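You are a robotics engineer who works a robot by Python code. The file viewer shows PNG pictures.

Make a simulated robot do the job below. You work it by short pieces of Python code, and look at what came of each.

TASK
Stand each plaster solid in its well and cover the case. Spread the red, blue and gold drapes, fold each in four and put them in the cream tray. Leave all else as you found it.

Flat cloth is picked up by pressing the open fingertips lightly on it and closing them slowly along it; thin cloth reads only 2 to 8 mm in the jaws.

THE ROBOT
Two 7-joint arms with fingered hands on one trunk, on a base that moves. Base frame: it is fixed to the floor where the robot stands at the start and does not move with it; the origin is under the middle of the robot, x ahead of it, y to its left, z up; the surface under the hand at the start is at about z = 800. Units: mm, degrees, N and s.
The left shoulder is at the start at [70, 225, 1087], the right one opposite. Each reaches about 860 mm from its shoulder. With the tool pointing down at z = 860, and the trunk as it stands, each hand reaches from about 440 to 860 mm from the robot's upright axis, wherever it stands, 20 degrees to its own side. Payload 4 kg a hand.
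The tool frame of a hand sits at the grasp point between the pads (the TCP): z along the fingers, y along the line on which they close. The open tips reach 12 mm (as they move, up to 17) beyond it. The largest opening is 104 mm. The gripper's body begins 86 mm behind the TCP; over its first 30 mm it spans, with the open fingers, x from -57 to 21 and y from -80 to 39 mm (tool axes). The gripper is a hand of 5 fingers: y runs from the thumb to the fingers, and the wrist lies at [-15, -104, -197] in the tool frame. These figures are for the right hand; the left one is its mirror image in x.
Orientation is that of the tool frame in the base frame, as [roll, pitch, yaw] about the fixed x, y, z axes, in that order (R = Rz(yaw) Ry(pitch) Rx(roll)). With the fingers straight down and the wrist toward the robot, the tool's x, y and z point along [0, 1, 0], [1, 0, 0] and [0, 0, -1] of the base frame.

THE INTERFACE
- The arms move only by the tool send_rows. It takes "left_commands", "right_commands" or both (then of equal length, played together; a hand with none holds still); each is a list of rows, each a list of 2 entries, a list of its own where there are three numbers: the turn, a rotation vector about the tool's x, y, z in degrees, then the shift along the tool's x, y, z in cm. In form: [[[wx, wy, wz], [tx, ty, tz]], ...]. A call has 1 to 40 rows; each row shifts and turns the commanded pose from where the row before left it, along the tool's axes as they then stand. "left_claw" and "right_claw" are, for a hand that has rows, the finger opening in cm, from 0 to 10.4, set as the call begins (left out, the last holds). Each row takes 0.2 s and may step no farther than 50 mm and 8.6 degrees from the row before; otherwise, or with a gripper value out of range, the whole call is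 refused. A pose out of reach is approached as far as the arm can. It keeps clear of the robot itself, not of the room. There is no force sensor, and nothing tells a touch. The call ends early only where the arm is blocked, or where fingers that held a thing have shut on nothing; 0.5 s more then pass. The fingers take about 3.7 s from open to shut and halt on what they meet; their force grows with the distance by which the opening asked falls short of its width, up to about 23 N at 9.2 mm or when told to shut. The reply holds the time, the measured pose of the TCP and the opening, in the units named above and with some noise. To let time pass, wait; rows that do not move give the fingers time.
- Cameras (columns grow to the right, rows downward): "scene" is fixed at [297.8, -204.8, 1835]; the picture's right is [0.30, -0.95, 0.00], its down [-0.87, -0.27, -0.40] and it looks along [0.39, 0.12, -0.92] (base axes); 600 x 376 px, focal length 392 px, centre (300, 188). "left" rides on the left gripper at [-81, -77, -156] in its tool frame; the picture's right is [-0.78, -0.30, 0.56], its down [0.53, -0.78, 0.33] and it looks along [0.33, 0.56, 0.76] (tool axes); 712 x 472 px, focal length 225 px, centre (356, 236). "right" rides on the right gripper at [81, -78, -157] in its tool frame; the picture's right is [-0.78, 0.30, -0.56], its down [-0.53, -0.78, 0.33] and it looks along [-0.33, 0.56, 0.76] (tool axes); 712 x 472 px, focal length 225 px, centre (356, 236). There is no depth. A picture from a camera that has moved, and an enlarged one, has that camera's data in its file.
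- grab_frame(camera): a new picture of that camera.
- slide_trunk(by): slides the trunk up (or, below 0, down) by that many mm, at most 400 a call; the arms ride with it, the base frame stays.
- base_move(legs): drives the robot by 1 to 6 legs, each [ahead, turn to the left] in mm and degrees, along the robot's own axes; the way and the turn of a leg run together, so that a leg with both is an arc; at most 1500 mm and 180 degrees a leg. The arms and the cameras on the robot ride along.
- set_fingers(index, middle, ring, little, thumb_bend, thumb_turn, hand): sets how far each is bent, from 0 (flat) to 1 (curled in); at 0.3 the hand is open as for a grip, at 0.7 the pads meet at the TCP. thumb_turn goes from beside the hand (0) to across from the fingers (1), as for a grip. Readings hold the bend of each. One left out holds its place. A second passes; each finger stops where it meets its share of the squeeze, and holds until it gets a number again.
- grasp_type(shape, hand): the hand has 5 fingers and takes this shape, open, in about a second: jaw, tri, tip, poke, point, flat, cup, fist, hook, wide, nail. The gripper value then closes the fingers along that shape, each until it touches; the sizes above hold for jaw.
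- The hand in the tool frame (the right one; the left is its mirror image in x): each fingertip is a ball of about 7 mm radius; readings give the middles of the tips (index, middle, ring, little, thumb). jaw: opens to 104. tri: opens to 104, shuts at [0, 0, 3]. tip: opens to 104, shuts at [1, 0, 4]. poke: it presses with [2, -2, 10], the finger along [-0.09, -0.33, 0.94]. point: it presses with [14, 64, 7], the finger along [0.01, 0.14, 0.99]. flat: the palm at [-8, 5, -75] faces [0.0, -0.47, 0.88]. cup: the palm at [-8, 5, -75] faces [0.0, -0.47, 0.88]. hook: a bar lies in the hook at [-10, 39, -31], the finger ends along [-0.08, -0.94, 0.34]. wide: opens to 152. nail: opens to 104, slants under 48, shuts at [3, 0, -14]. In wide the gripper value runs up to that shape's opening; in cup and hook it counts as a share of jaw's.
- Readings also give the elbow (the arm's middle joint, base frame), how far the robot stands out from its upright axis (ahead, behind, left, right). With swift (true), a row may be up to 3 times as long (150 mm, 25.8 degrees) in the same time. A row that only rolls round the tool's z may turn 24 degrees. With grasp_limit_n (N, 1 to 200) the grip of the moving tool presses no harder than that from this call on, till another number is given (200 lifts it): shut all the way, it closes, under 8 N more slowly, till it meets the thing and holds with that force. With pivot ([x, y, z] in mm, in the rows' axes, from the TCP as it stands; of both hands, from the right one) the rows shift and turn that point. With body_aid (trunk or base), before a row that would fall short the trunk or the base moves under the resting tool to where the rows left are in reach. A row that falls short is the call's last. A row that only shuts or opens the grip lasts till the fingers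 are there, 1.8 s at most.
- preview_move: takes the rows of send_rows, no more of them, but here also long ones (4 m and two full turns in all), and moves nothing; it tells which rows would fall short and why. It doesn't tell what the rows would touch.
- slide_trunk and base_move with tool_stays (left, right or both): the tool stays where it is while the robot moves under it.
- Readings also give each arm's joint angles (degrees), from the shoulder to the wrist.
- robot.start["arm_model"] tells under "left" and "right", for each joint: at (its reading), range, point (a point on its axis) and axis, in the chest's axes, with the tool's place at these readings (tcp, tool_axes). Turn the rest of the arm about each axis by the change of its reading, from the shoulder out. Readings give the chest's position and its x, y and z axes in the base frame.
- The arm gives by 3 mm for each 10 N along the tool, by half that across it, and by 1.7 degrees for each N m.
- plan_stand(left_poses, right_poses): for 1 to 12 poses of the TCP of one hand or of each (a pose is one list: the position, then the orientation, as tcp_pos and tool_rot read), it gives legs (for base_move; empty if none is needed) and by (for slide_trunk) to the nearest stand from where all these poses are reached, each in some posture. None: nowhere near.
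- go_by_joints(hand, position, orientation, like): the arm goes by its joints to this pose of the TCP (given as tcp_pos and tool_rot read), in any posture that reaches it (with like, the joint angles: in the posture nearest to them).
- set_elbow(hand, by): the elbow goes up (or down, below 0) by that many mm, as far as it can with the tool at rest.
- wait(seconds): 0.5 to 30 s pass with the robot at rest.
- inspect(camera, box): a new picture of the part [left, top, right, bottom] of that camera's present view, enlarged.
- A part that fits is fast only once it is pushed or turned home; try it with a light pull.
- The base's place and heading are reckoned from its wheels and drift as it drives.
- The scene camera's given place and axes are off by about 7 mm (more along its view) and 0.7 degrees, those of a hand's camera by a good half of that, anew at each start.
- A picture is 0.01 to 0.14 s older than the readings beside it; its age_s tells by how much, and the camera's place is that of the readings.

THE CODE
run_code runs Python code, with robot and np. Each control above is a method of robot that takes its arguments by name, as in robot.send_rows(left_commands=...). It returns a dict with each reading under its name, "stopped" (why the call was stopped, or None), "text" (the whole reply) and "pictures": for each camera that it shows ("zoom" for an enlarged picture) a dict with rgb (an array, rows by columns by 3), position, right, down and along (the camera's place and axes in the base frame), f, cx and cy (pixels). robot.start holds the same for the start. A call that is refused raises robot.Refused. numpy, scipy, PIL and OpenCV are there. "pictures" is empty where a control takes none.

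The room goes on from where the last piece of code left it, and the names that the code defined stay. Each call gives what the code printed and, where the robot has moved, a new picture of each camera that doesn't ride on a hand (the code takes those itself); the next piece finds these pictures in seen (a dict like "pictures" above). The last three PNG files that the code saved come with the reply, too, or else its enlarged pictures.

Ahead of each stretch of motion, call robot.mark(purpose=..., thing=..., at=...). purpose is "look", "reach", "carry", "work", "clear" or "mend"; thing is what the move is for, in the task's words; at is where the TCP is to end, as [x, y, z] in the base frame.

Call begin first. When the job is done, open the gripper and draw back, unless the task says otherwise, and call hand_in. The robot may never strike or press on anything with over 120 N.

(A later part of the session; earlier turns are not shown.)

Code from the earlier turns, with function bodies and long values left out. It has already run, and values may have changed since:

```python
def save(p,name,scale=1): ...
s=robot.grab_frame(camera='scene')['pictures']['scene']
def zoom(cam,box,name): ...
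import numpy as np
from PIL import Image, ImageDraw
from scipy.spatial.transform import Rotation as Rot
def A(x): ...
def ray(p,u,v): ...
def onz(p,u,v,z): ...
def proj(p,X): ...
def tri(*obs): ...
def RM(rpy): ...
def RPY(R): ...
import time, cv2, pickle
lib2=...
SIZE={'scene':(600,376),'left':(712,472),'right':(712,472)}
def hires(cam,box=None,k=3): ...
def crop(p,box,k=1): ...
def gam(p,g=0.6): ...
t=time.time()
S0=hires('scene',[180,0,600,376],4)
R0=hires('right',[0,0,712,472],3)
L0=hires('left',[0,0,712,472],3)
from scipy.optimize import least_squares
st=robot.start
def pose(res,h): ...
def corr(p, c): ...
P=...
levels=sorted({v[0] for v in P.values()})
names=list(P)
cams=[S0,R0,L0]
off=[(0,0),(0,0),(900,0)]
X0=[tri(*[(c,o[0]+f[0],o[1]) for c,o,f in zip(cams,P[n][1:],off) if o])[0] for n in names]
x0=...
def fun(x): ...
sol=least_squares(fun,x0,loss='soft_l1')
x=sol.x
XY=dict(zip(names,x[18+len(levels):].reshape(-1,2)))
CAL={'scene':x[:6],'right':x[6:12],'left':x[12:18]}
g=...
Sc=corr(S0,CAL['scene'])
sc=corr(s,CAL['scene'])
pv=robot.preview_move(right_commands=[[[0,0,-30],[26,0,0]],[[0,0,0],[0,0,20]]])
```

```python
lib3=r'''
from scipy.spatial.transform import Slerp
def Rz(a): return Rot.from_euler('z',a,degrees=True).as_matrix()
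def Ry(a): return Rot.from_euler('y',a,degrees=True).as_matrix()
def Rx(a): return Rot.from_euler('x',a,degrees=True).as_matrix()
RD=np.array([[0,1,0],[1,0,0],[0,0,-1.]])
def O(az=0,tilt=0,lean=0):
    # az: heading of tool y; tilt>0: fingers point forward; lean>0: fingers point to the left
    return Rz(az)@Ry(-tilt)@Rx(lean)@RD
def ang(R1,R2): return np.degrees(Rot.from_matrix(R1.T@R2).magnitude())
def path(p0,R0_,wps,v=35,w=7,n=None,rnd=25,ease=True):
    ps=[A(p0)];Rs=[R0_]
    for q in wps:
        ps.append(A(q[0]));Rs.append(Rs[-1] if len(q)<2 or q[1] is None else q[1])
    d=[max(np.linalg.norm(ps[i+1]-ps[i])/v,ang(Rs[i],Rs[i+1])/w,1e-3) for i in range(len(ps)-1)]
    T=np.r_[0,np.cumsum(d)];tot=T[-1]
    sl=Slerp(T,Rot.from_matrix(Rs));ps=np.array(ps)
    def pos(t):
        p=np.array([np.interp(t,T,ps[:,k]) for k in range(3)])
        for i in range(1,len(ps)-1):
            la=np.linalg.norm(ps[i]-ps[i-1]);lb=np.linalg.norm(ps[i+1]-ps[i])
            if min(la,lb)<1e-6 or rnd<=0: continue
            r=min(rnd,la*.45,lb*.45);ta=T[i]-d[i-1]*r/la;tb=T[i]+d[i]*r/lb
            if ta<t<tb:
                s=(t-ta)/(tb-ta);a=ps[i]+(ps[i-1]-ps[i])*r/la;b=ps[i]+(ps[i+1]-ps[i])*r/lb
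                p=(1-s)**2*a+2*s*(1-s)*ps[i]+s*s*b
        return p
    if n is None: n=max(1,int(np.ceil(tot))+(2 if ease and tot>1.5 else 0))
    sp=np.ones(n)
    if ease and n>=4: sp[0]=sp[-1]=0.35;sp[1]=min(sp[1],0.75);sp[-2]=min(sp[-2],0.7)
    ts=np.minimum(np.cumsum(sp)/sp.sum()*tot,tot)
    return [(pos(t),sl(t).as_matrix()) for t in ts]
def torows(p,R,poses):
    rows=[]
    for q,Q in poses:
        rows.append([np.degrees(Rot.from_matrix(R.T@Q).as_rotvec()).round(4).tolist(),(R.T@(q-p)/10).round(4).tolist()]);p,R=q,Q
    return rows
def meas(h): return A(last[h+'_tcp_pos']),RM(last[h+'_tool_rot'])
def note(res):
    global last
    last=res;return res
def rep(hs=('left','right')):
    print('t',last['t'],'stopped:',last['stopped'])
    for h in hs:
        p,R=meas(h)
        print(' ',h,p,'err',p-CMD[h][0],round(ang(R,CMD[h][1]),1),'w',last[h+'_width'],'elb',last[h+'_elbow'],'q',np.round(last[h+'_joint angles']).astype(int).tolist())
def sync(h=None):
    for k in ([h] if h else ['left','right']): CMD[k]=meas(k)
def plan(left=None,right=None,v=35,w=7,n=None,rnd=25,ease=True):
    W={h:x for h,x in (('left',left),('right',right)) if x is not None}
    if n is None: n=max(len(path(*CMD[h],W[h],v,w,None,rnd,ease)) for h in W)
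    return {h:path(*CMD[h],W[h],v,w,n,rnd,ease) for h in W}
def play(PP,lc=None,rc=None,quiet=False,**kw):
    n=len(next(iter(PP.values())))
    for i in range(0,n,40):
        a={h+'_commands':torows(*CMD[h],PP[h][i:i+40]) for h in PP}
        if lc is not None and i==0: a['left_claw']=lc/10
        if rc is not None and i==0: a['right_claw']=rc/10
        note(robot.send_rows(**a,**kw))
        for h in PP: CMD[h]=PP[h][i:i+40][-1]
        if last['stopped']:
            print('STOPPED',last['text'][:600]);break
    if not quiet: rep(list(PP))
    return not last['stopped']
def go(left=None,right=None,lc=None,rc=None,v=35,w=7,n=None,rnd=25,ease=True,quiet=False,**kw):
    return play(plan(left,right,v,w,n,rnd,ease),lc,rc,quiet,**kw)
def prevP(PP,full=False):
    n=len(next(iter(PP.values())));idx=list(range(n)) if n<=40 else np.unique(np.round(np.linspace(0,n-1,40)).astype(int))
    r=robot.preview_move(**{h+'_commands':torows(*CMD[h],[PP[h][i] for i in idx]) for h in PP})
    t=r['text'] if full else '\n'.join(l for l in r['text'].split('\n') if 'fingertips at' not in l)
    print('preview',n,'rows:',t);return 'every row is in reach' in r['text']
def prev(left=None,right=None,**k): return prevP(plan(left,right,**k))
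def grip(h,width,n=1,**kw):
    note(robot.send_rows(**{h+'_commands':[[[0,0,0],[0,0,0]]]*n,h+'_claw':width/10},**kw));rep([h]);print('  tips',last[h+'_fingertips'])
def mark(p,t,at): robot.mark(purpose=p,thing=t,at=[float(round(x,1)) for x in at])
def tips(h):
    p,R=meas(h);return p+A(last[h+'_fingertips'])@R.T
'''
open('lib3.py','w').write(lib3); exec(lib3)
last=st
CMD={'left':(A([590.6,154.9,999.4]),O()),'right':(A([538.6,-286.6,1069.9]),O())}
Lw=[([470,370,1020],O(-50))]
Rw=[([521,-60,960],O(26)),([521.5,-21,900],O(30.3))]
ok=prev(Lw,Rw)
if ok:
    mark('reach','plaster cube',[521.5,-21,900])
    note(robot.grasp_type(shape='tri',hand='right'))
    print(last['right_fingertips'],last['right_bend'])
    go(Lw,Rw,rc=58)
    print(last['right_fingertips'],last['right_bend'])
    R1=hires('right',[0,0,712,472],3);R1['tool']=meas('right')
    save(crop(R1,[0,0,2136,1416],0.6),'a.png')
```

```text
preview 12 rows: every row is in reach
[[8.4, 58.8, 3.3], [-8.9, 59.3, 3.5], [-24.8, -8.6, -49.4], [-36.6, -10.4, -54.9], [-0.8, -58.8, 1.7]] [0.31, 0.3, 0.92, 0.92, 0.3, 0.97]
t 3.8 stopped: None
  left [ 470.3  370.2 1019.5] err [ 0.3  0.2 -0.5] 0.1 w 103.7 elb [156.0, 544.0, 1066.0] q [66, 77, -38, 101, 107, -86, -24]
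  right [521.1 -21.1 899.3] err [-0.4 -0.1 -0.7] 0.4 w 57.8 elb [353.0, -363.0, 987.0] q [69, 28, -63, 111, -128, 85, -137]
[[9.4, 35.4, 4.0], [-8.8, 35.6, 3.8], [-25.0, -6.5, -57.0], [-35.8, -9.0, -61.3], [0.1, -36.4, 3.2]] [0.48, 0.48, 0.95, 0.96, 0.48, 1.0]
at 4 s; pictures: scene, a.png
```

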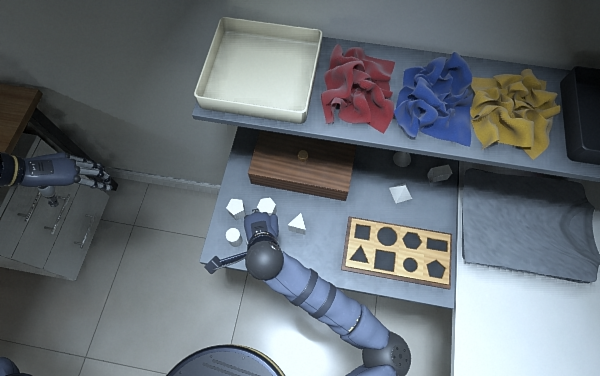

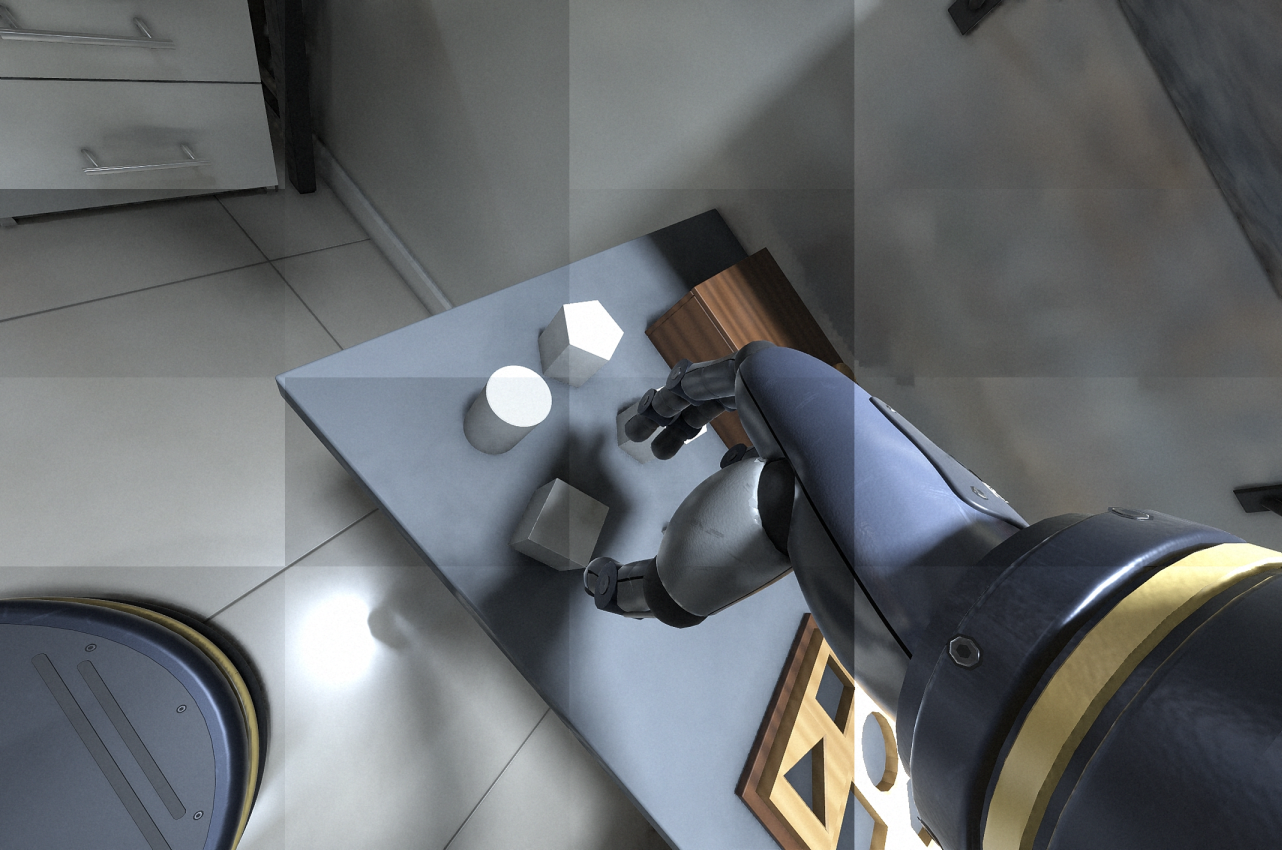

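```python
S1=hires('scene',[330,140,470,300],6)
L1=hires('left',[356,100,712,400],3);L1['tool']=meas('left')
save(gam(crop(S1,[0,420,840,920],1.5),0.9),'a.png')
save(gam(crop(S1,[240,0,800,420],1.5),0.6),'b.png')
save(L1,'c.png',0.7)
```

```text
at 4 s; pictures: a.png, b.png, c.png
```

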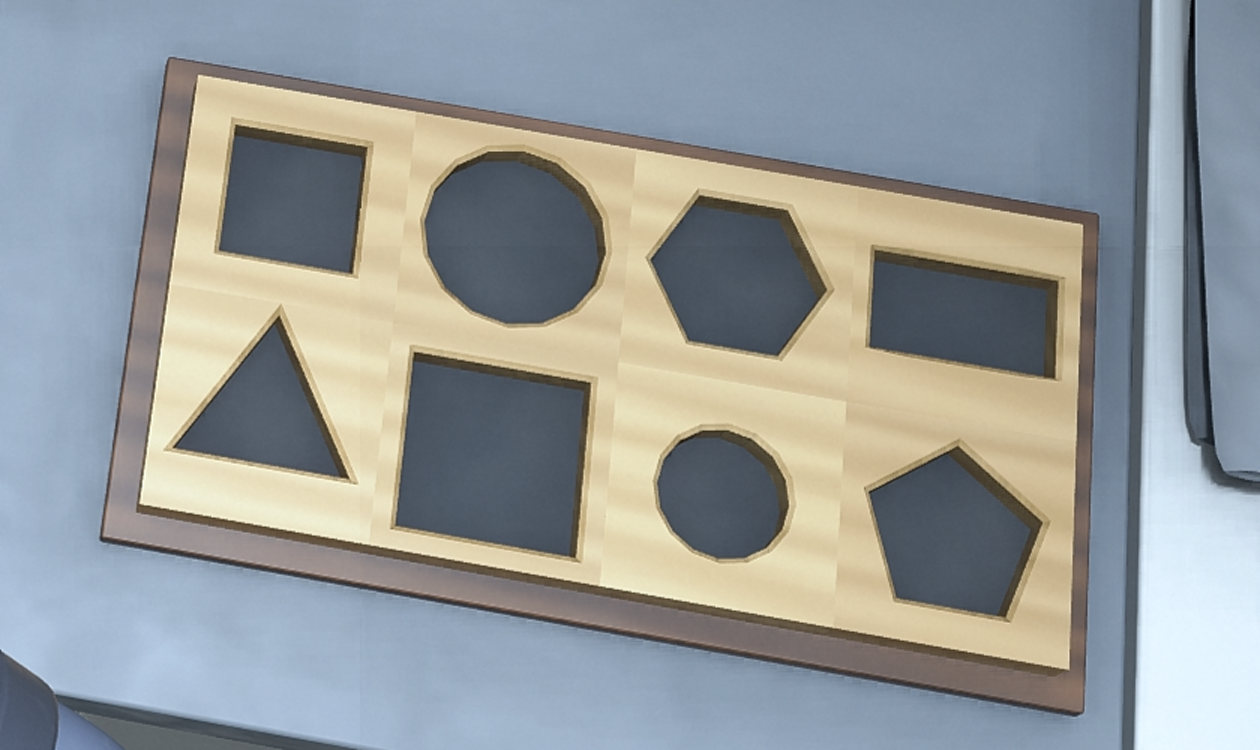

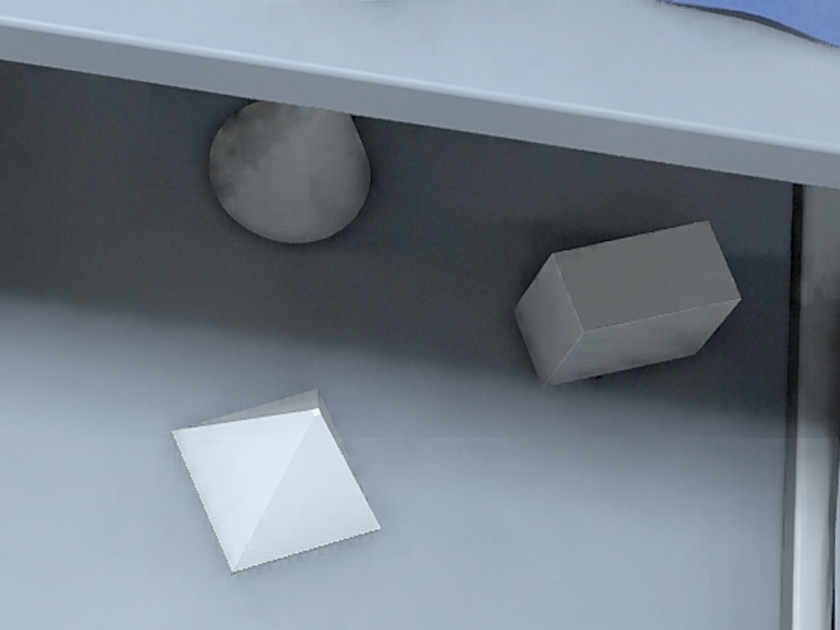

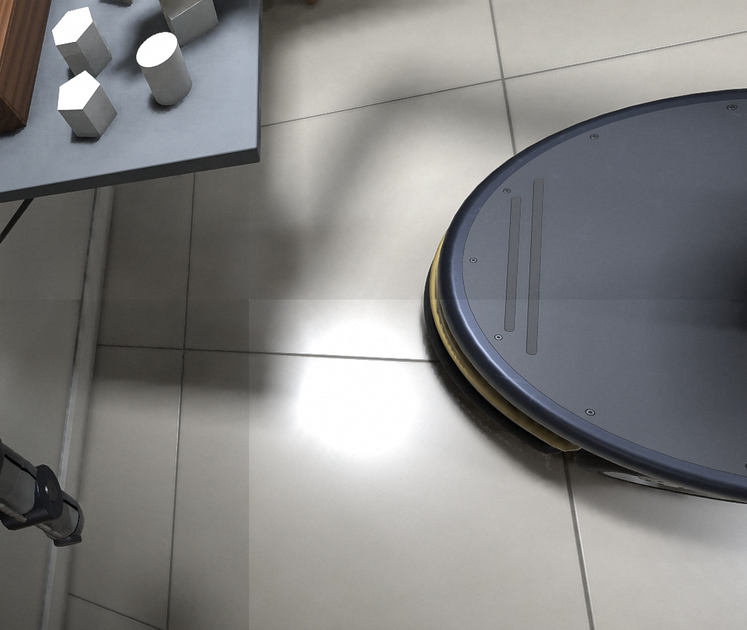

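```python
L1=hires('left',[300,0,712,240],3);L1['tool']=meas('left')
lib4=r'''
from scipy.ndimage import map_coordinates,gaussian_filter
def ngon(n,R,ph=0):
    a=np.radians(ph)+np.arange(n)*2*np.pi/n;return np.c_[R*np.cos(a),R*np.sin(a)]
def rect(a,b): return A([[a/2,b/2],[-a/2,b/2],[-a/2,-b/2],[a/2,-b/2]])
def solid_edges(poly,h,top=1.0,smooth=False):
    # edges (a,b,n1,n2) in the local frame, base at z=0
    n=len(poly);B=np.c_[poly,np.zeros(n)];T=np.c_[poly*top,np.full(n,h)]
    B2=np.roll(B,-1,0);T2=np.roll(T,-1,0)
    N=np.cross(B2-B,T-B);N/=np.linalg.norm(N,axis=1)[:,None];up=np.tile([0,0,1.],(n,1))
    E=[np.stack([T,T2,N,up],1),np.stack([B,B2,N,-up],1)]
    if not smooth: E.append(np.stack([B,T,N,np.roll(N,1,0)],1))
    if top<0.3: E=E[1:]
    return np.concatenate(E)
def flat_edges(poly,z=0):
    n=len(poly);B=np.c_[poly,np.full(n,z)];up=np.tile([0,0,1.],(n,1));return np.stack([B,np.roll(B,-1,0),up,up],1)
def place(E,p,R):
    F=E@R.T;F[:,:2]+=p;return F
def visible(E,c):
    d=A(c['position'])-(E[:,0]+E[:,1])/2;d/=np.linalg.norm(d,axis=1)[:,None]
    a=(d*E[:,2]).sum(1);b=(d*E[:,3]).sum(1)
    return (np.maximum(a,b)>0.12)
def smooth_img(v):
    if 'g' not in v: v['g']=gaussian_filter(np.sqrt(v['rgb'].astype(np.float32)/255)*255,(0.9,0.9,0))
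    return v['g']
def find_edges(v,c,E,win,thr=2.5,step=6,mask=None,sign=0):
    g=smooth_img(v);H,W=g.shape[:2];out=[]
    for i in np.where(visible(E,c))[0]:
        if min((E[i,0]-c['position'])@c['along'],(E[i,1]-c['position'])@c['along'])<20: continue
        a,b=proj(c,E[i,:2]);L=np.linalg.norm(b-a)
        if L<4 or L>5000: continue
        t=(b-a)/L;nn=A([-t[1],t[0]]);m=int(np.clip(L/step,1,14))
        for s in (np.linspace(.15,.85,m) if m>1 else [.5]):
            q=a+(b-a)*s
            if not(win+4<q[0]<W-win-4 and win+4<q[1]<H-win-4): continue
            if mask is not None and mask[int(q[1]),int(q[0])]: continue
            k=np.arange(-win-1,win+1.01,.5);al=A([-2,-1,0,1,2])*min(1,L/20)
            Q=q[None,None]+k[:,None,None]*nn+al[None,:,None]*t-0.5
            pr=np.stack([map_coordinates(g[...,ch],[Q[...,1],Q[...,0]],order=1).mean(1) for ch in range(3)],1)
            df=pr[2:]-pr[:-2];gr=np.linalg.norm(df,axis=1)/1.73
            if sign: gr=np.maximum(0,sign*df.mean(1))
            kk=k[1:-1]
            pk=[j for j in range(1,len(gr)-1) if gr[j]>=gr[j-1] and gr[j]>gr[j+1] and gr[j]>thr and gr[j]>0.25*gr.max()]
            if not pk: continue
            j=max(pk,key=lambda j:np.sqrt(gr[j])*np.exp(-.5*(kk[j]/(.6*win))**2))
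            o=kk[j]+.25*(gr[j-1]-gr[j+1])/(gr[j-1]-2*gr[j]+gr[j+1])
            out.append([i,*(q+o*nn)])
    return A(out).reshape(-1,3)
def edge_res(c,E,M):
    if len(M)==0: return np.zeros(0)
    i=M[:,0].astype(int);a=np.atleast_2d(proj(c,E[i,0]));b=np.atleast_2d(proj(c,E[i,1]));t=b-a;t/=np.linalg.norm(t,axis=1)[:,None]
    d=M[:,1:]-a;return d[:,1]*t[:,0]-d[:,0]*t[:,1]
def overlay(v,c,Es,name=None,box=None,k=1,Ms=(),g=0.7):
    if box is None:
        Q=np.concatenate([proj(c,E[:,0]) for E in Es]);H,W=v['rgb'].shape[:2]
        box=[max(0,Q[:,0].min()-40),max(0,Q[:,1].min()-40),min(W,Q[:,0].max()+40),min(H,Q[:,1].max()+40)]
    box=[int(b) for b in box];cc=dict(c);cc['rgb']=v['rgb'];cc=gam(crop(cc,box,k),g);im=np.ascontiguousarray(cc['rgb'])
    for E in Es:
        for i in np.where(visible(E,cc))[0]:
            a,b=proj(cc,E[i,:2])-.5
            if max(abs(a).max(),abs(b).max())<1e4: cv2.line(im,tuple((a*16).astype(int).tolist()),tuple((b*16).astype(int).tolist()),(255,0,0),1,cv2.LINE_AA,4)
    for M in Ms:
        for m in M: cv2.circle(im,tuple((((m[1:]-box[:2])*k-.5)*16).astype(int).tolist()),20,(0,255,0),-1,cv2.LINE_AA,4)
    if name: Image.fromarray(im).save(name)
    return im
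'''
open('lib4.py','w').write(lib4); exec(lib4)
Sc=corr(crop(S1,[0,420,840,920],1.5),CAL['scene'])
zz=809.6
Wp={'cube':[(232,118),(373,142),(358,277),(214,252)],'tri':[(282,303),(358,484),(163,449)],'pyr':[(410,345),(598,377),(581,562),(390,528)],'hex':[(698,189),(793,204),(834,289),(782,360),(686,343),(645,258)],
'block':[(871,245),(1064,278),(1061,381),(864,347)],'pent':[(959,438),(1050,522),(1010,622),(893,601),(863,488)],'ins':[(198,75),(1083,224),(1069,669),(139,504)],
'cone':[(421,222),(611,252),(530,145),(503,326)],'cyl':[(653,480),(795,505),(733,425),(715,562)]}
Q={k:np.array([onz(Sc,*p,zz)[:2] for p in v]) for k,v in Wp.items()}
c0=Q['ins'].mean(0);e=Q['ins'][0]-Q['ins'][1]+Q['ins'][3]-Q['ins'][2];yw=np.degrees(np.arctan2(-e[0],e[1]));print(c0,yw)
for k,q in Q.items():
    loc=(q-c0)@Rz(yw)[:2,:2];m=loc.mean(0);print(k,m,np.linalg.norm(loc-m,axis=1),np.degrees(np.arctan2(*(loc-m).T[::-1])),np.ptp(loc,axis=0))
save(L1,'c.png',0.7)
```

```text
[ 627.6 -372.6] 7.318511729489845
cube [ 33.6 100.3] [30.4 30.4 30.5 30.5] [  45.1  -45.2 -134.8  134.6] [42.9 43.3]
tri [-33.1 100.5] [33.3 33.1 33.3] [  -0.6 -120.5  119.9] [50.1 57.4]
pyr [-33.4  33.6] [39.1 39.4 39.1 39.3] [  45.1  -45.2 -135.1  134.8] [55.5 55.9]
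hex [ 33.4 -33.5] [28.  28.4 28.  28.1 28.1 28.2] [  30.3  -30.5  -89.7 -149.9  149.5   90.5] [48.8 56.2]
block [  33.2 -100.3] [32.7 32.8 32.9 33.1] [  60.8  -61.1 -119.   118.7] [31.9 57.8]
pent [ -33.7 -100.1] [28.5 28.3 28.2 28.2 28.3] [  -0.   -72.9 -143.9  143.6   72.1] [51.3 54. ]
ins [-0. -0.] [149.6 149.9 149.7 150. ] [  63.4  -63.5 -116.6  116.5] [134.  268.3]
cone [33.3 33.3] [28.6 28.4 29.3 28.5] [ 91.5 -90.   -3.  177.2] [57.7 57. ]
cyl [-33.6 -33.3] [20.7 20.6 20.6 20.7] [ 89.8 -89.9  -3.5 176.7] [41.2 41.2]
at 4 s; pictures: c.png
```

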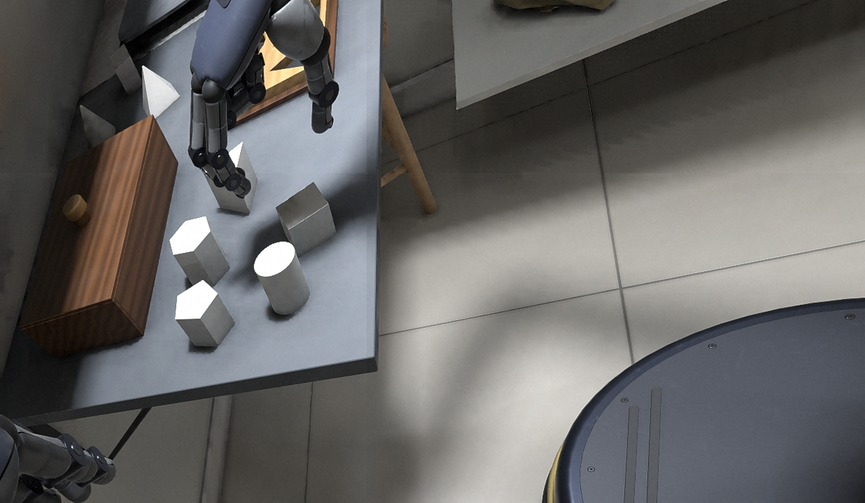

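```python
def circ(XYs): 
    q=np.array(XYs);m=q.mean(0);d=q-m;return [m[0],m[1],np.degrees(np.arctan2(d[0,1],d[0,0])),np.linalg.norm(d,axis=1).mean()]
PAR={'tab':A([789.8]),
'pent':A(circ([XY['p%d'%i] for i in range(5)])+[47.6]),'hex':A(circ([XY['h%d'%i] for i in range(6)])+[54.7]),
'tri':A(circ([XY['t%d'%i] for i in range(3)])+[49.6]),'cube':A(circ([XY['c%d'%i] for i in range(4)])+[37.6]),
'cov':A([785.9,-55.3,6.1,145.5,279,70.3]),'case':A([627.6,-372.6,7.32,19.8,67.0]),'wells':A([43,33.2,55.6,28.1,32,57.8,28.3,28.6,20.65,134,268]),
'pyr':A([800.5,-346.5,-55.5+90,50,52]),'cyl':A([0,0,17.8,55.]),'block':A([0,0,0,27,53,40.]),
'scene':CAL['scene'].copy(),'right':CAL['right'].copy(),'left':CAL['left'].copy()}
X,e=tri((corr(S0,CAL['scene']),212,936),(corr(L0,CAL['left']),687+900,946));print(X,e);PAR['cyl'][[0,1,3]]=X[0],X[1],X[2]-789.8
Sb=corr(crop(S1,[240,0,800,420],1.5),CAL['scene'])
b0=onz(Sb,547,386,789.8);b1=onz(Sb,694,355,789.8);b2=onz(Sb,515,312,789.8)
hs=min(np.arange(20,70,.5),key=lambda h:np.linalg.norm(proj(Sb,b0+[0,0,h])-[585,332]));print(b0,b1,b2,hs)
PAR['block'][:]=[*((b1+b2)/2)[:2],np.degrees(np.arctan2(*(b2-b0)[1::-1])),np.linalg.norm(b2-b0),np.linalg.norm(b1-b0),hs]
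m=A([800.5,-346.5,789.8]);PAR['pyr'][4]=min(np.arange(20,80,.5),key=lambda h:np.linalg.norm(proj(Sb,m+[0,0,h])-[316,412]))
lib5=r'''
WL={'cube':(.5,1.5),'cone':(.5,.5),'hex':(.5,-.5),'block':(.5,-1.5),'tri':(-.5,1.5),'pyr':(-.5,.5),'cyl':(-.5,-.5),'pent':(-.5,-1.5)}
NS={'pent':5,'hex':6,'tri':3,'cube':4}
def local(n,P):
    p=P[n]
    if n in NS: return solid_edges(ngon(NS[n],p[3]),p[4])
    if n in('cov','block'): return solid_edges(rect(p[3],p[4]),p[5])
    if n=='pyr': return solid_edges(rect(p[3],p[3]),p[4],0.04)
    if n=='cyl': return solid_edges(ngon(36,p[2]),p[3],smooth=True)
    if n=='cone': return solid_edges(ngon(36,p[2]),p[3],0.04,smooth=True)
    if n=='case':
        w=P['wells'];s=p[4]
        po={'cube':rect(w[0],w[0]),'tri':ngon(3,w[1]),'pyr':rect(w[2],w[2]),'hex':ngon(6,w[3],30),'block':rect(w[4],w[5]),'pent':ngon(5,w[6])}
        return np.concatenate([flat_edges(q+A(WL[k])*s,p[3]) for k,q in po.items()]+[flat_edges(rect(w[9],w[10]),p[3])])
def model(n,P):
    p=P[n];return place(local(n,P),A([p[0],p[1],P['tab'][0]]),Rz(0 if n in('cyl','cone') else p[2]))
def vcam(vn,P):
    v=V[vn];c=corr(v,P[v['cam']])
    if 'd_'+vn in P:
        d=P['d_'+vn];Rr=Rot.from_rotvec(np.radians(d[3:])).as_matrix();t=v['tool'][0]
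        c['position']=t+Rr@(c['position']-t)+d[:3]
        for k in('right','down','along'): c[k]=Rr@c[k]
    return c
def prior(k,p):
    if k=='scene': return p/A([4,4,8,.45,.45,.45])
    if k in('left','right'): return p/A([2.5,2.5,6,.25,.25,.25])
    if k.startswith('d_'): return p/A([.5,.5,.5,.12,.12,.12])
    return np.zeros(0)
def solve(free,OBS,extra=None,wt=0.25):
    sz=[len(PAR[k]) for k in free];ix=np.r_[0,np.cumsum(sz)]
    def un(x):
        P=dict(PAR);P.update({k:x[ix[i]:ix[i+1]] for i,k in enumerate(free)});return P
    def f(x,parts=False):
        P=un(x);C={vn:vcam(vn,P) for vn in {o[0] for o in OBS}};Md={n:model(n,P) for n in {o[1] for o in OBS}}
        r=[edge_res(C[vn],Md[n],M) for (vn,n),M in OBS.items()]
        if parts: return r
        r=[np.sign(a)*np.sqrt(np.log1p((a/.7)**2))*wt/.25 for a in r]
        r+=[prior(k,P[k]) for k in free]
        if extra: r.append(extra(P))
        return np.concatenate(r)
    s=least_squares(f,np.concatenate([PAR[k] for k in free]),max_nfev=40);PAR.update(un(s.x.copy()))
    return {k:(len(a),round(float(np.median(abs(a))),2)) for k,a in zip(OBS,f(s.x,True)) if len(a)}
def observe(pairs,win):
    return {(vn,n):find_edges(V[vn],vcam(vn,PAR),model(n,PAR),win,mask=V[vn].get('mask')) for vn,ns in pairs.items() for n in ns}
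'''
open('lib5.py','w').write(lib5); exec(lib5)
V={'S0':S0,'S1':S1,'R0':R0,'L0':L0,'R1':R1,'L1':L1}
for k in ('R0','L0','R1','L1'): PAR['d_'+k]=np.zeros(6)
ims=[overlay(R1,vcam('R1',PAR),[model(n,PAR) for n in('pent','cyl','cube','cov','case')],'a.png',box=[700,380,1560,1416]),
overlay(L1,vcam('L1',PAR),[model(n,PAR) for n in('pent','cyl','cube','cov','hex','pyr','block')],'b.png',box=[0,0,600,600],k=1.5)]
```

```text
[526.1  54.8 851.6] [0.9, 0.9]
[ 859.2 -423.8  789.8] [ 884.5 -467.5  789.8] [ 882.4 -409.2  789.8] 40.5
at 4 s; pictures: a.png, b.png
```

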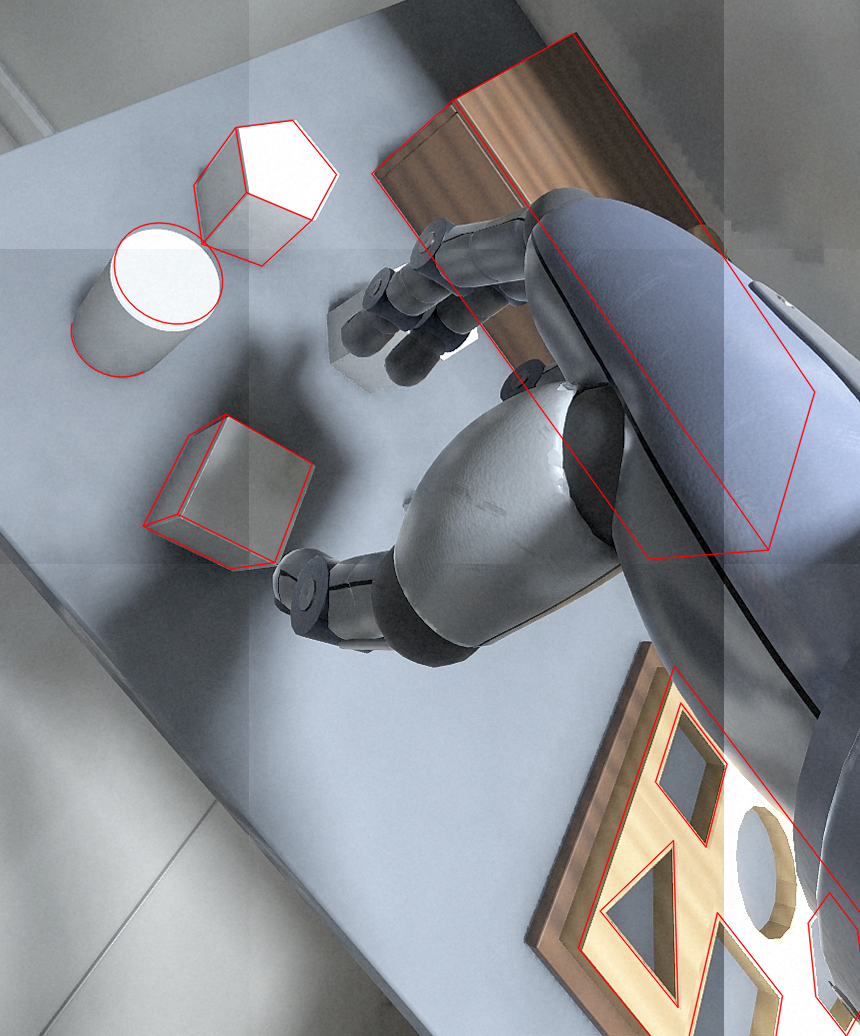

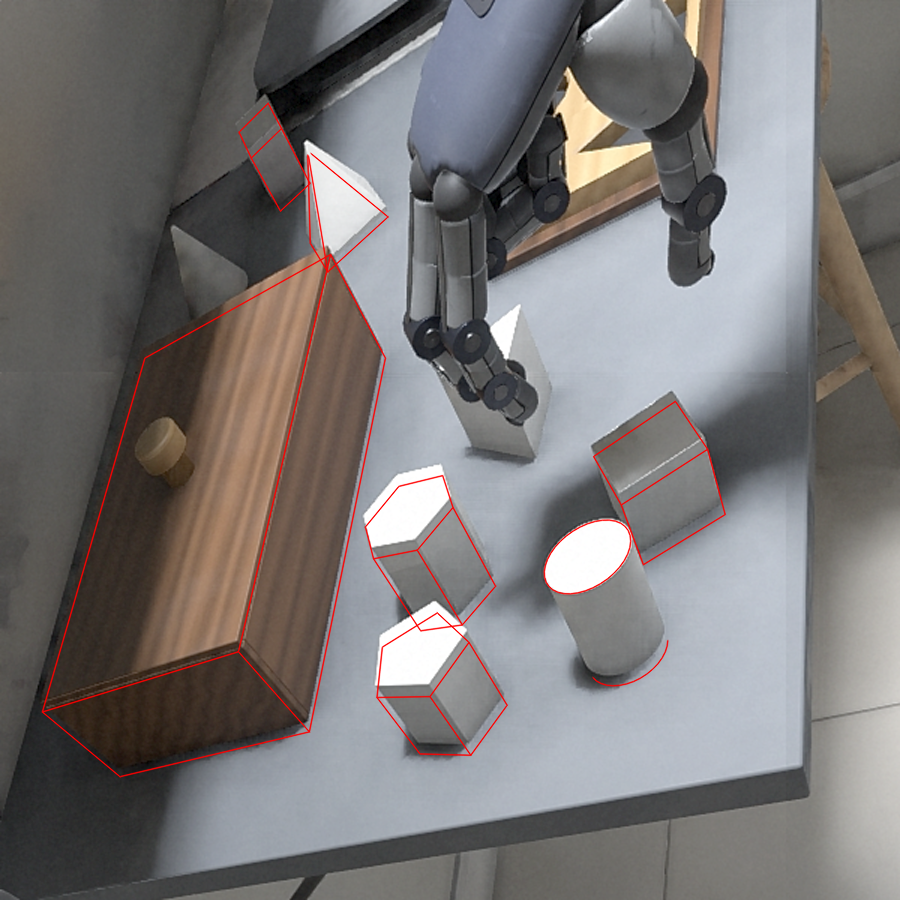

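```python
def polymask(v,polys,k=1,off=(0,0)):
    m=np.zeros(v['rgb'].shape[:2],np.uint8)
    for p in polys: cv2.fillPoly(m,[(A(p)*k+off).astype(np.int32)],1)
    return m>0
HANDR=[[(1025,720),(1060,650),(1120,590),(1250,555),(1400,610),(1720,850),(2136,850),(2136,1416),(1490,1416),(1480,1200),(1345,1020),(1310,970),(1170,1060),(980,1035),(960,930),(1090,900),(1110,790)]]
R1['mask']=polymask(R1,HANDR)
R0['mask']=polymask(R0,[[(1065,640),(1130,595),(1270,555),(1500,660),(2136,800),(2136,1416),(1480,1416),(1310,950),(1170,1030),(1070,1085),(940,1110),(930,1030),(1070,920),(1110,820),(1200,770),(1100,715)]])
S0['mask']=polymask(S0,[[(550,970),(650,965),(750,955),(785,850),(850,820),(960,910),(975,1100),(1160,1504),(930,1504),(745,1080),(560,1060)],[(0,470),(1680,725),(1680,0),(0,0)]])
L1['mask']=polymask(L1,[[(440,0),(730,0),(730,300),(660,300),(560,250),(500,280),(540,430),(490,430),(395,350)]],1/1.5)
# first bring L1 near by picked points
pk=[([*XY['v0'],860.1],(243,640)),([*XY['v0'],789.8],(308,721)),([*XY['v1'],860.1],(328,247)),([*XY['c0'],827.4],(617,493)),([*XY['c2'],827.4],(673,391)),([*XY['v3'],860.1],(42,704))]
def f(x):
    PAR['d_L1']=x;c=vcam('L1',PAR);return np.r_[np.concatenate([proj(c,X)-A(u)/1.5 for X,u in pk]),x/A([3,3,3,.3,.3,.3])]
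PAR['d_L1']=least_squares(f,np.zeros(6)).x;print(PAR['d_L1'])
PAR['cyl'][3]=59;PAR['cyl'][:2]=onz(vcam('L0',PAR),687+900,946,848.8)[:2]
pairs={'S0':['pent','hex','tri','cube','cyl','cov','pyr','block'],'S1':['case','pyr','block'],'R0':['pent','hex','tri','cube','cov','case','pyr'],'L0':['pent','hex','tri','cube','cyl','cov'],'R1':['pent','cyl','cube','cov','case'],'L1':['pent','hex','cube','cyl','cov','pyr','block']}
free=[k for k in PAR]
for win in (6,4,2.5):
    OBS=observe(pairs,win);t=time.time();rs=solve(free,OBS);print(time.time()-t)
print(rs)
for k in PAR: print(k,np.round(PAR[k],2).tolist())
```

```text
[-1.   6.7  0.9  0.1  0.1 -0.1]
8.743808031082153
3.14473032951355
3.6331896781921387
{('S0', 'pent'): (41, 0.12), ('S0', 'hex'): (64, 0.05), ('S0', 'tri'): (51, 0.13), ('S0', 'cube'): (48, 0.07), ('S0', 'cyl'): (48, 0.15), ('S0', 'cov'): (71, 0.15), ('S0', 'pyr'): (54, 0.05), ('S0', 'block'): (62, 0.12), ('S1', 'case'): (371, 0.07), ('S1', 'pyr'): (70, 0.08), ('S1', 'block'): (89, 0.14), ('R0', 'pent'): (110, 0.18), ('R0', 'hex'): (107, 0.16), ('R0', 'tri'): (67, 0.1), ('R0', 'cube'): (105, 0.07), ('R0', 'cov'): (93, 0.2), ('R0', 'case'): (213, 0.14), ('R0', 'pyr'): (50, 0.31), ('L0', 'pent'): (78, 0.07), ('L0', 'hex'): (101, 0.17), ('L0', 'tri'): (104, 0.17), ('L0', 'cube'): (78, 0.08), ('L0', 'cyl'): (36, 0.19), ('L0', 'cov'): (93, 0.18), ('R1', 'pent'): (94, 0.19), ('R1', 'cyl'): (49, 0.1), ('R1', 'cube'): (93, 0.23), ('R1', 'cov'): (37, 0.15), ('R1', 'case'): (128, 0.21), ('L1', 'pent'): (62, 0.21), ('L1', 'hex'): (60, 0.12), ('L1', 'cube'): (57, 0.43), ('L1', 'cyl'): (37, 0.38), ('L1', 'cov'): (109, 0.21), ('L1', 'pyr'): (42, 0.41), ('L1', 'block'): (29, 0.56)}
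tab [796.24]
pent [600.74, 77.87, -97.36, 24.92, 47.58]
hex [624.9, -2.45, -123.54, 24.91, 54.66]
tri [607.67, -96.63, 2.19, 27.89, 49.49]
cube [517.69, -21.27, 75.41, 26.84, 37.48]
cov [779.99, -55.52, 6.19, 144.55, 276.86, 70.07]
case [623.52, -369.09, 7.33, 18.07, 66.02]
wells [39.92, 29.91, 51.91, 26.1, 30.02, 53.88, 26.18, 346615945.47, 2779324200.07, 133.29, 264.12]
pyr [793.92, -343.04, 34.62, 50.18, 54.07]
cyl [522.94, 53.59, 18.07, 55.42]
block [876.12, -433.17, 30.02, 27.65, 51.63, 42.05]
scene [0.05, -0.18, 6.4, -0.48, -0.37, -0.19]
right [-0.16, 1.42, 6.81, -0.21, -0.13, 0.11]
left [-0.95, -0.77, -9.37, -0.25, 0.07, -0.03]
d_R0 [-0.08, -0.03, -0.05, 0.0, 0.04, -0.02]
d_L0 [0.02, -0.02, -0.25, 0.04, -0.03, 0.02]
d_R1 [0.06, 0.02, -0.01, 0.02, 0.01, -0.01]
d_L1 [-0.01, 0.02, 0.33, 0.04, 0.09, 0.02]
at 4 s; pictures: none, as the robot has not moved
```

```python
PAR['wells'][7:9]=[26,19]
def drawtips(v,c,T,box,k,r=7,g=0.55):
    cc=dict(c);cc['rgb']=v['rgb'];cc=gam(crop(cc,box,k),g);im=np.ascontiguousarray(cc['rgb'])
    for X in T:
        d=X-cc['position'];D=np.linalg.norm(d);d/=D;e1=np.cross(d,[0,0,1]);e1/=np.linalg.norm(e1);e2=np.cross(d,e1)
        a=np.linspace(0,2*np.pi,40)[:,None];q=proj(cc,X+r*(np.cos(a)*e1+np.sin(a)*e2))-.5
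        cv2.polylines(im,[(q*16).astype(np.int32)],True,(255,0,0),1,cv2.LINE_AA,4)
    return im
T=tips('right')[[0,1,4]]
Lz=hires('left',[380,30,480,110],6);Lz['tool']=meas('left');V['Lz']=Lz;PAR['d_Lz']=PAR['d_L1']
Rz_=hires('right',[310,200,400,350],6);Rz_['tool']=meas('right');V['Rz']=Rz_;PAR['d_Rz']=PAR['d_R1']
Image.fromarray(drawtips(Lz,vcam('Lz',PAR),T,[0,0,600,480],2)).save('a.png')
Image.fromarray(drawtips(Rz_,vcam('Rz',PAR),T,[0,0,540,900],1.2)).save('b.png')
```

```text
at 4 s; pictures: a.png, b.png
```

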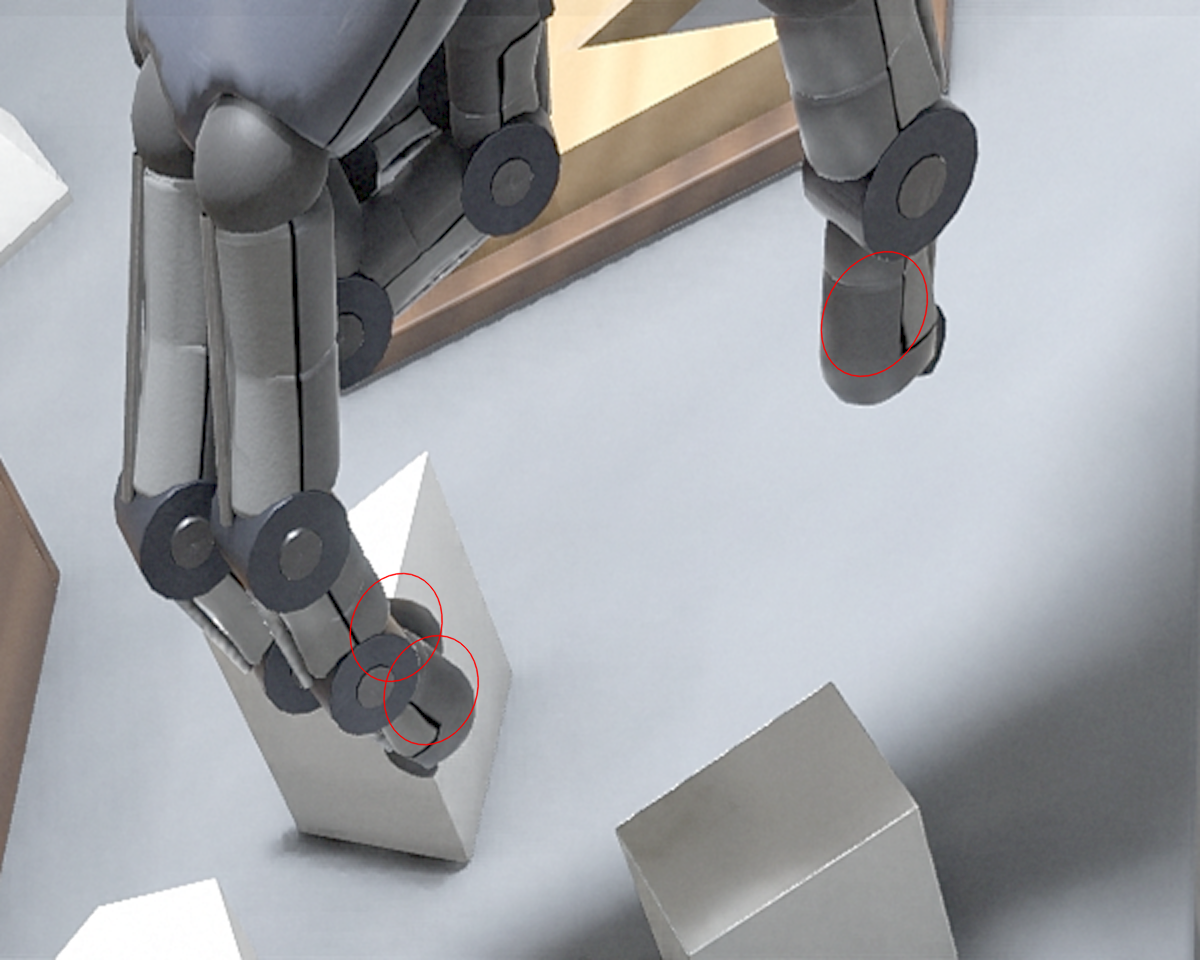

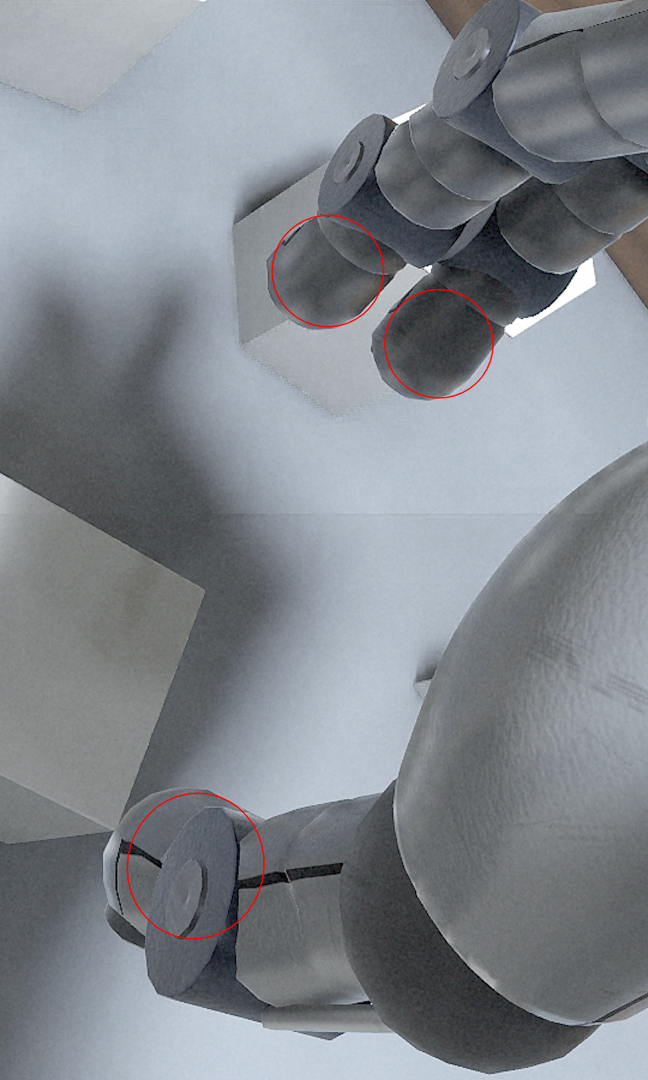

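```python
for cam,vn in (('scene','S0'),('right','R0'),('left','L0')):
    v=V[vn];M=np.c_[v['right'],v['down'],v['along']];PAR[cam][:3]+=M.T@A([0,0,3.])
PAR['tab'][0]+=3
print(PAR['right'],PAR['left'],PAR['scene'])
TAB=PAR['tab'][0]
cx,cy=PAR['cube'][:2];az=PAR['cube'][2]-45
g=A([cx,cy,TAB+31]);mark('reach','plaster cube',g)
go(right=[([cx,cy,870],O(az)),(g,O(az))],v=20,rnd=10)
grip('right',28,grasp_limit_n=10)
def snap(name,cam='right',box=[230,150,467,386],k=3):
    v=hires(cam,box,k)
    if cam!='scene': v['tool']=meas(cam);PAR['d_'+name]=np.zeros(6)
    v['tips']=tips('right');V[name]=v;return v
v=snap('R2');overlay(v,vcam('R2',PAR),[model('cube',PAR)],'a.png',box=[100,100,600,600],k=1.5);
```

```text
[ 1.5  0.4  4.5 -0.2 -0.1  0.1] [ -2.6  -1.8 -11.7  -0.2   0.1  -0. ] [ 0.  -1.4  3.7 -0.5 -0.4 -0.2]
t 5.3 stopped: None
  right [517.5 -21.3 830.3] err [-0.2 -0.   0.1] 0.3 w 57.8 elb [334.0, -370.0, 952.0] q [61, 29, -67, 111, -136, 78, -138]
t 6.7 stopped: None
  right [517.4 -21.1 830.2] err [-0.3  0.2 -0. ] 0.3 w 34.9 elb [334.0, -370.0, 952.0] q [61, 29, -67, 111, -136, 78, -138]
  tips [[10.0, 23.1, 4.4], [-8.5, 24.3, 3.6], [-24.8, -7.6, -61.0], [-36.4, -8.6, -66.4], [0.2, -25.0, 2.8]]
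at 7 s; pictures: scene, a.png
```

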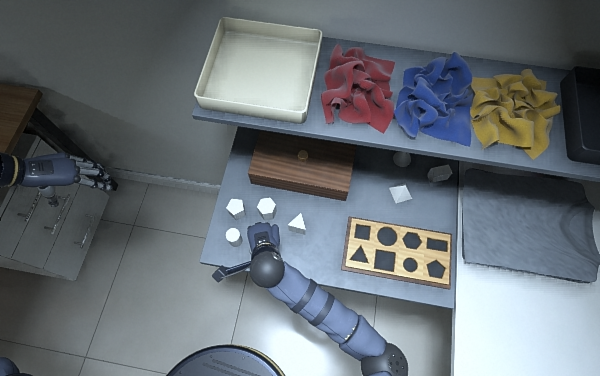

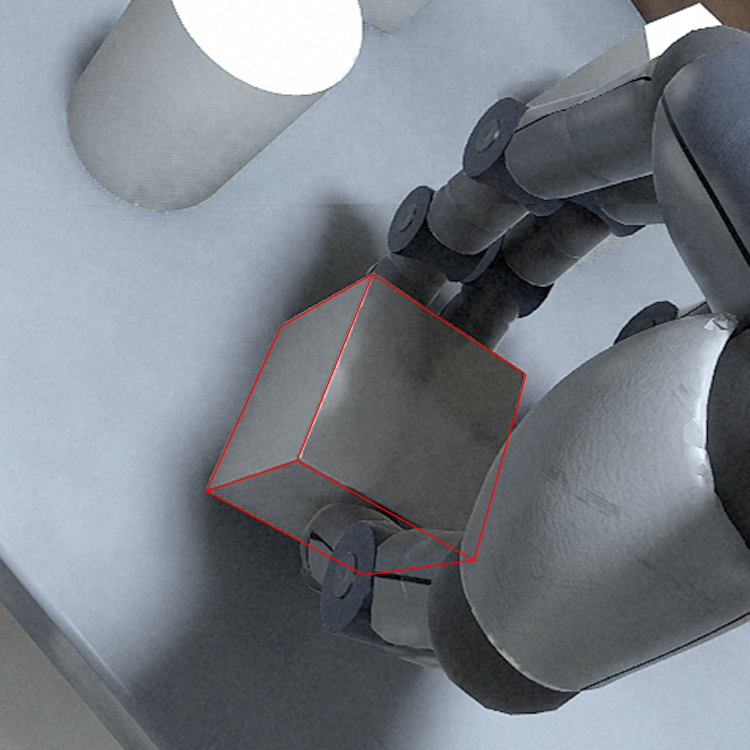

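```python
lib6=r'''
def well(n):
    c=PAR['case'];q=Rz(c[2])[:2,:2]@(A(WL[n])*c[4])+c[:2];return q,c[2]
HELD={}
def set_held(n):
    p,R=meas('right');o=PAR[n];HELD[n]=(R.T@(A([o[0],o[1],PAR['tab'][0]])-p),R.T@Rz(0 if n in('cyl','cone') else o[2]))
def held_pose(n,tool): return tool[0]+tool[1]@HELD[n][0],tool[1]@HELD[n][1]
def fingermask(v,c,hand='right'):
    # rough mask of the thumb and palm
    k=v['f']/225.0/3;off=A([v['cx'],v['cy']])-A([356,236])*3*k
    t=proj(c,v['tips'][4]);r=9.5*v['f']/np.linalg.norm(v['tips'][4]-c['position'])
    m=polymask(v,[[(1250,555),(1400,610),(1720,850),(2136,850),(2136,1416),(1490,1416),(1480,1200),(1345,1020),(1310,970),(1170,1060),(1080,1030),(1090,900),(1110,810),(1200,750),(1220,620)]],k,off).astype(np.uint8)
    cv2.line(m,tuple(t.astype(int).tolist()),tuple((A([1130,960])*k+off).astype(int).tolist()),1,int(2.4*r))
    return m>0
def fit_held(n,vn,wins=(8,5,3,2.5)):
    v=V[vn];c=corr(v,PAR[v['cam']]);E0=local(n,PAR);p0,R0_=held_pose(n,v['tool']);x=np.zeros(6)
    ctr=v['tool'][0];mk=fingermask(v,c)
    def ps(x):
        Rr=Rot.from_rotvec(np.radians(x[3:])).as_matrix();return ctr+Rr@(p0-ctr)+x[:3],Rr@R0_
    for w in wins:
        M=find_edges(v,c,place(E0,*ps(x)),w,mask=mk,thr=2)
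        def f(x):
            a=edge_res(c,place(E0,*ps(x)),M);return np.r_[np.sign(a)*np.sqrt(np.log1p((a/(w*.3))**2)),x/A([3,3,2,4,4,5])]
        x=least_squares(f,x+1e-3).x
    p,R=ps(x);t=v['tool'];HELD[n]=(t[1].T@(p-t[0]),t[1].T@R)
    print('held shift',x,'n',len(M),'res',np.median(abs(edge_res(c,place(E0,p,R),M))).round(2));return p,R,M
def fit_case(vn,extra_mask=None,wins=(7,4,2.5)):
    v=V[vn];c=corr(v,PAR[v['cam']]);E0=local('case',PAR);cs=PAR['case'];x=np.zeros(4);mk=fingermask(v,c)
    if extra_mask is not None: mk=mk|extra_mask
    E=lambda x: place(E0,A([cs[0]+x[0],cs[1]+x[1],PAR['tab'][0]+x[2]]),Rz(cs[2]+x[3]))
    for w in wins:
        M=find_edges(v,c,E(x)[:-4],w,mask=mk,thr=4)
        def f(x):
            a=edge_res(c,E(x),M);return np.r_[np.sign(a)*np.sqrt(np.log1p((a/(w*.3))**2)),x/A([2,2,.5,.3])]
        x=least_squares(f,x+1e-3).x
    print('case shift',np.round(x,2).tolist(),'n',len(M),'res',np.median(abs(edge_res(c,E(x),M))).round(2));return x,E(x),M
def hull_mask(v,c,Es,grow=5):
    m=np.zeros(v['rgb'].shape[:2],np.uint8)
    for E in Es: cv2.fillConvexPoly(m,cv2.convexHull(proj(c,E[:,:2].reshape(-1,3)).astype(np.int32)),1)
    return cv2.dilate(m,np.ones((2*grow+1,2*grow+1),np.uint8))>0
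PH={'cube':(45,90),'tri':(0,120),'hex':(30,60),'pent':(0,72),'block':(0,180),'pyr':(0,90)}
DONE=[]
def seated(n):
    q,a=well(n);return place(local(n,PAR),A([*q,PAR['tab'][0]+6]),Rz(a+PH.get(n,(0,0))[0]))
def align(n,vn,k=1.3):
    v=V[vn];c=corr(v,PAR[v['cam']]);p,R,M=fit_held(n,vn);E=place(local(n,PAR),p,R)
    x,Ec,Mc=fit_case(vn,hull_mask(v,c,[E]+[seated(d) for d in DONE]))
    cs=PAR['case'];a=cs[2]+x[3];q=Rz(a)[:2,:2]@(A(WL[n])*cs[4])+cs[:2]+x[:2]
    yaw=np.degrees(np.arctan2(R[1,0],R[0,0]));dy=0
    if n in PH: dy=(a+PH[n][0]-yaw+PH[n][1]/2)%PH[n][1]-PH[n][1]/2
    Rt=Rz(yaw+dy)
    print('bottom',p,'well',q,'d',np.round(q-p[:2],2).tolist(),'dyaw',round(dy,2),'tilt',np.round(np.degrees(R[:2,2]),1))
    overlay(v,c,[E,Ec],'a.png',box=[0,0,v['rgb'].shape[1],v['rgb'].shape[0]],k=k,Ms=[M,Mc])
    dR=Rt@R.T;pc,Rc=CMD['right'];t=v['tool'][0]
    def tgt(zb): return (A([*q,zb])+dR@(t-p)+(pc-t)*0.5,dR@Rc)
    return tgt
'''
open('lib6.py','w').write(lib6); exec(lib6)
set_held('cube')
q,a=well('cube');print(q,a)
tgt=A([*q,TAB+31+27]);mark('carry','plaster cube',[*q,TAB+37])
go(right=[([cx+3,cy-6,892],O(az)),([q[0]-5,q[1]+10,892],O(a)),(tgt,O(a))],v=35,rnd=35)
snap('R3');T_=align('cube','R3')
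```

```text
[ 643.6 -266.7] 7.325080496717694
t 9.7 stopped: None
  right [ 643.4 -267.   857.1] err [-0.2 -0.3 -0.1] 0.4 w 34.1 elb [285.0, -457.0, 991.0] q [63, 47, -56, 91, -126, 71, -150]
held shift [ 0.3  0.5  0.7 -0.5  1.1 -0. ] n 75 res 0.34
case shift [0.54, 0.32, 0.66, 0.06] n 151 res 0.08
bottom [ 643.4 -267.2  826.8] well [ 644.1 -266.3] d [0.62, 0.91] dyaw 0.08 tilt [0.8 0.8]
at 10 s; pictures: scene, a.png
```

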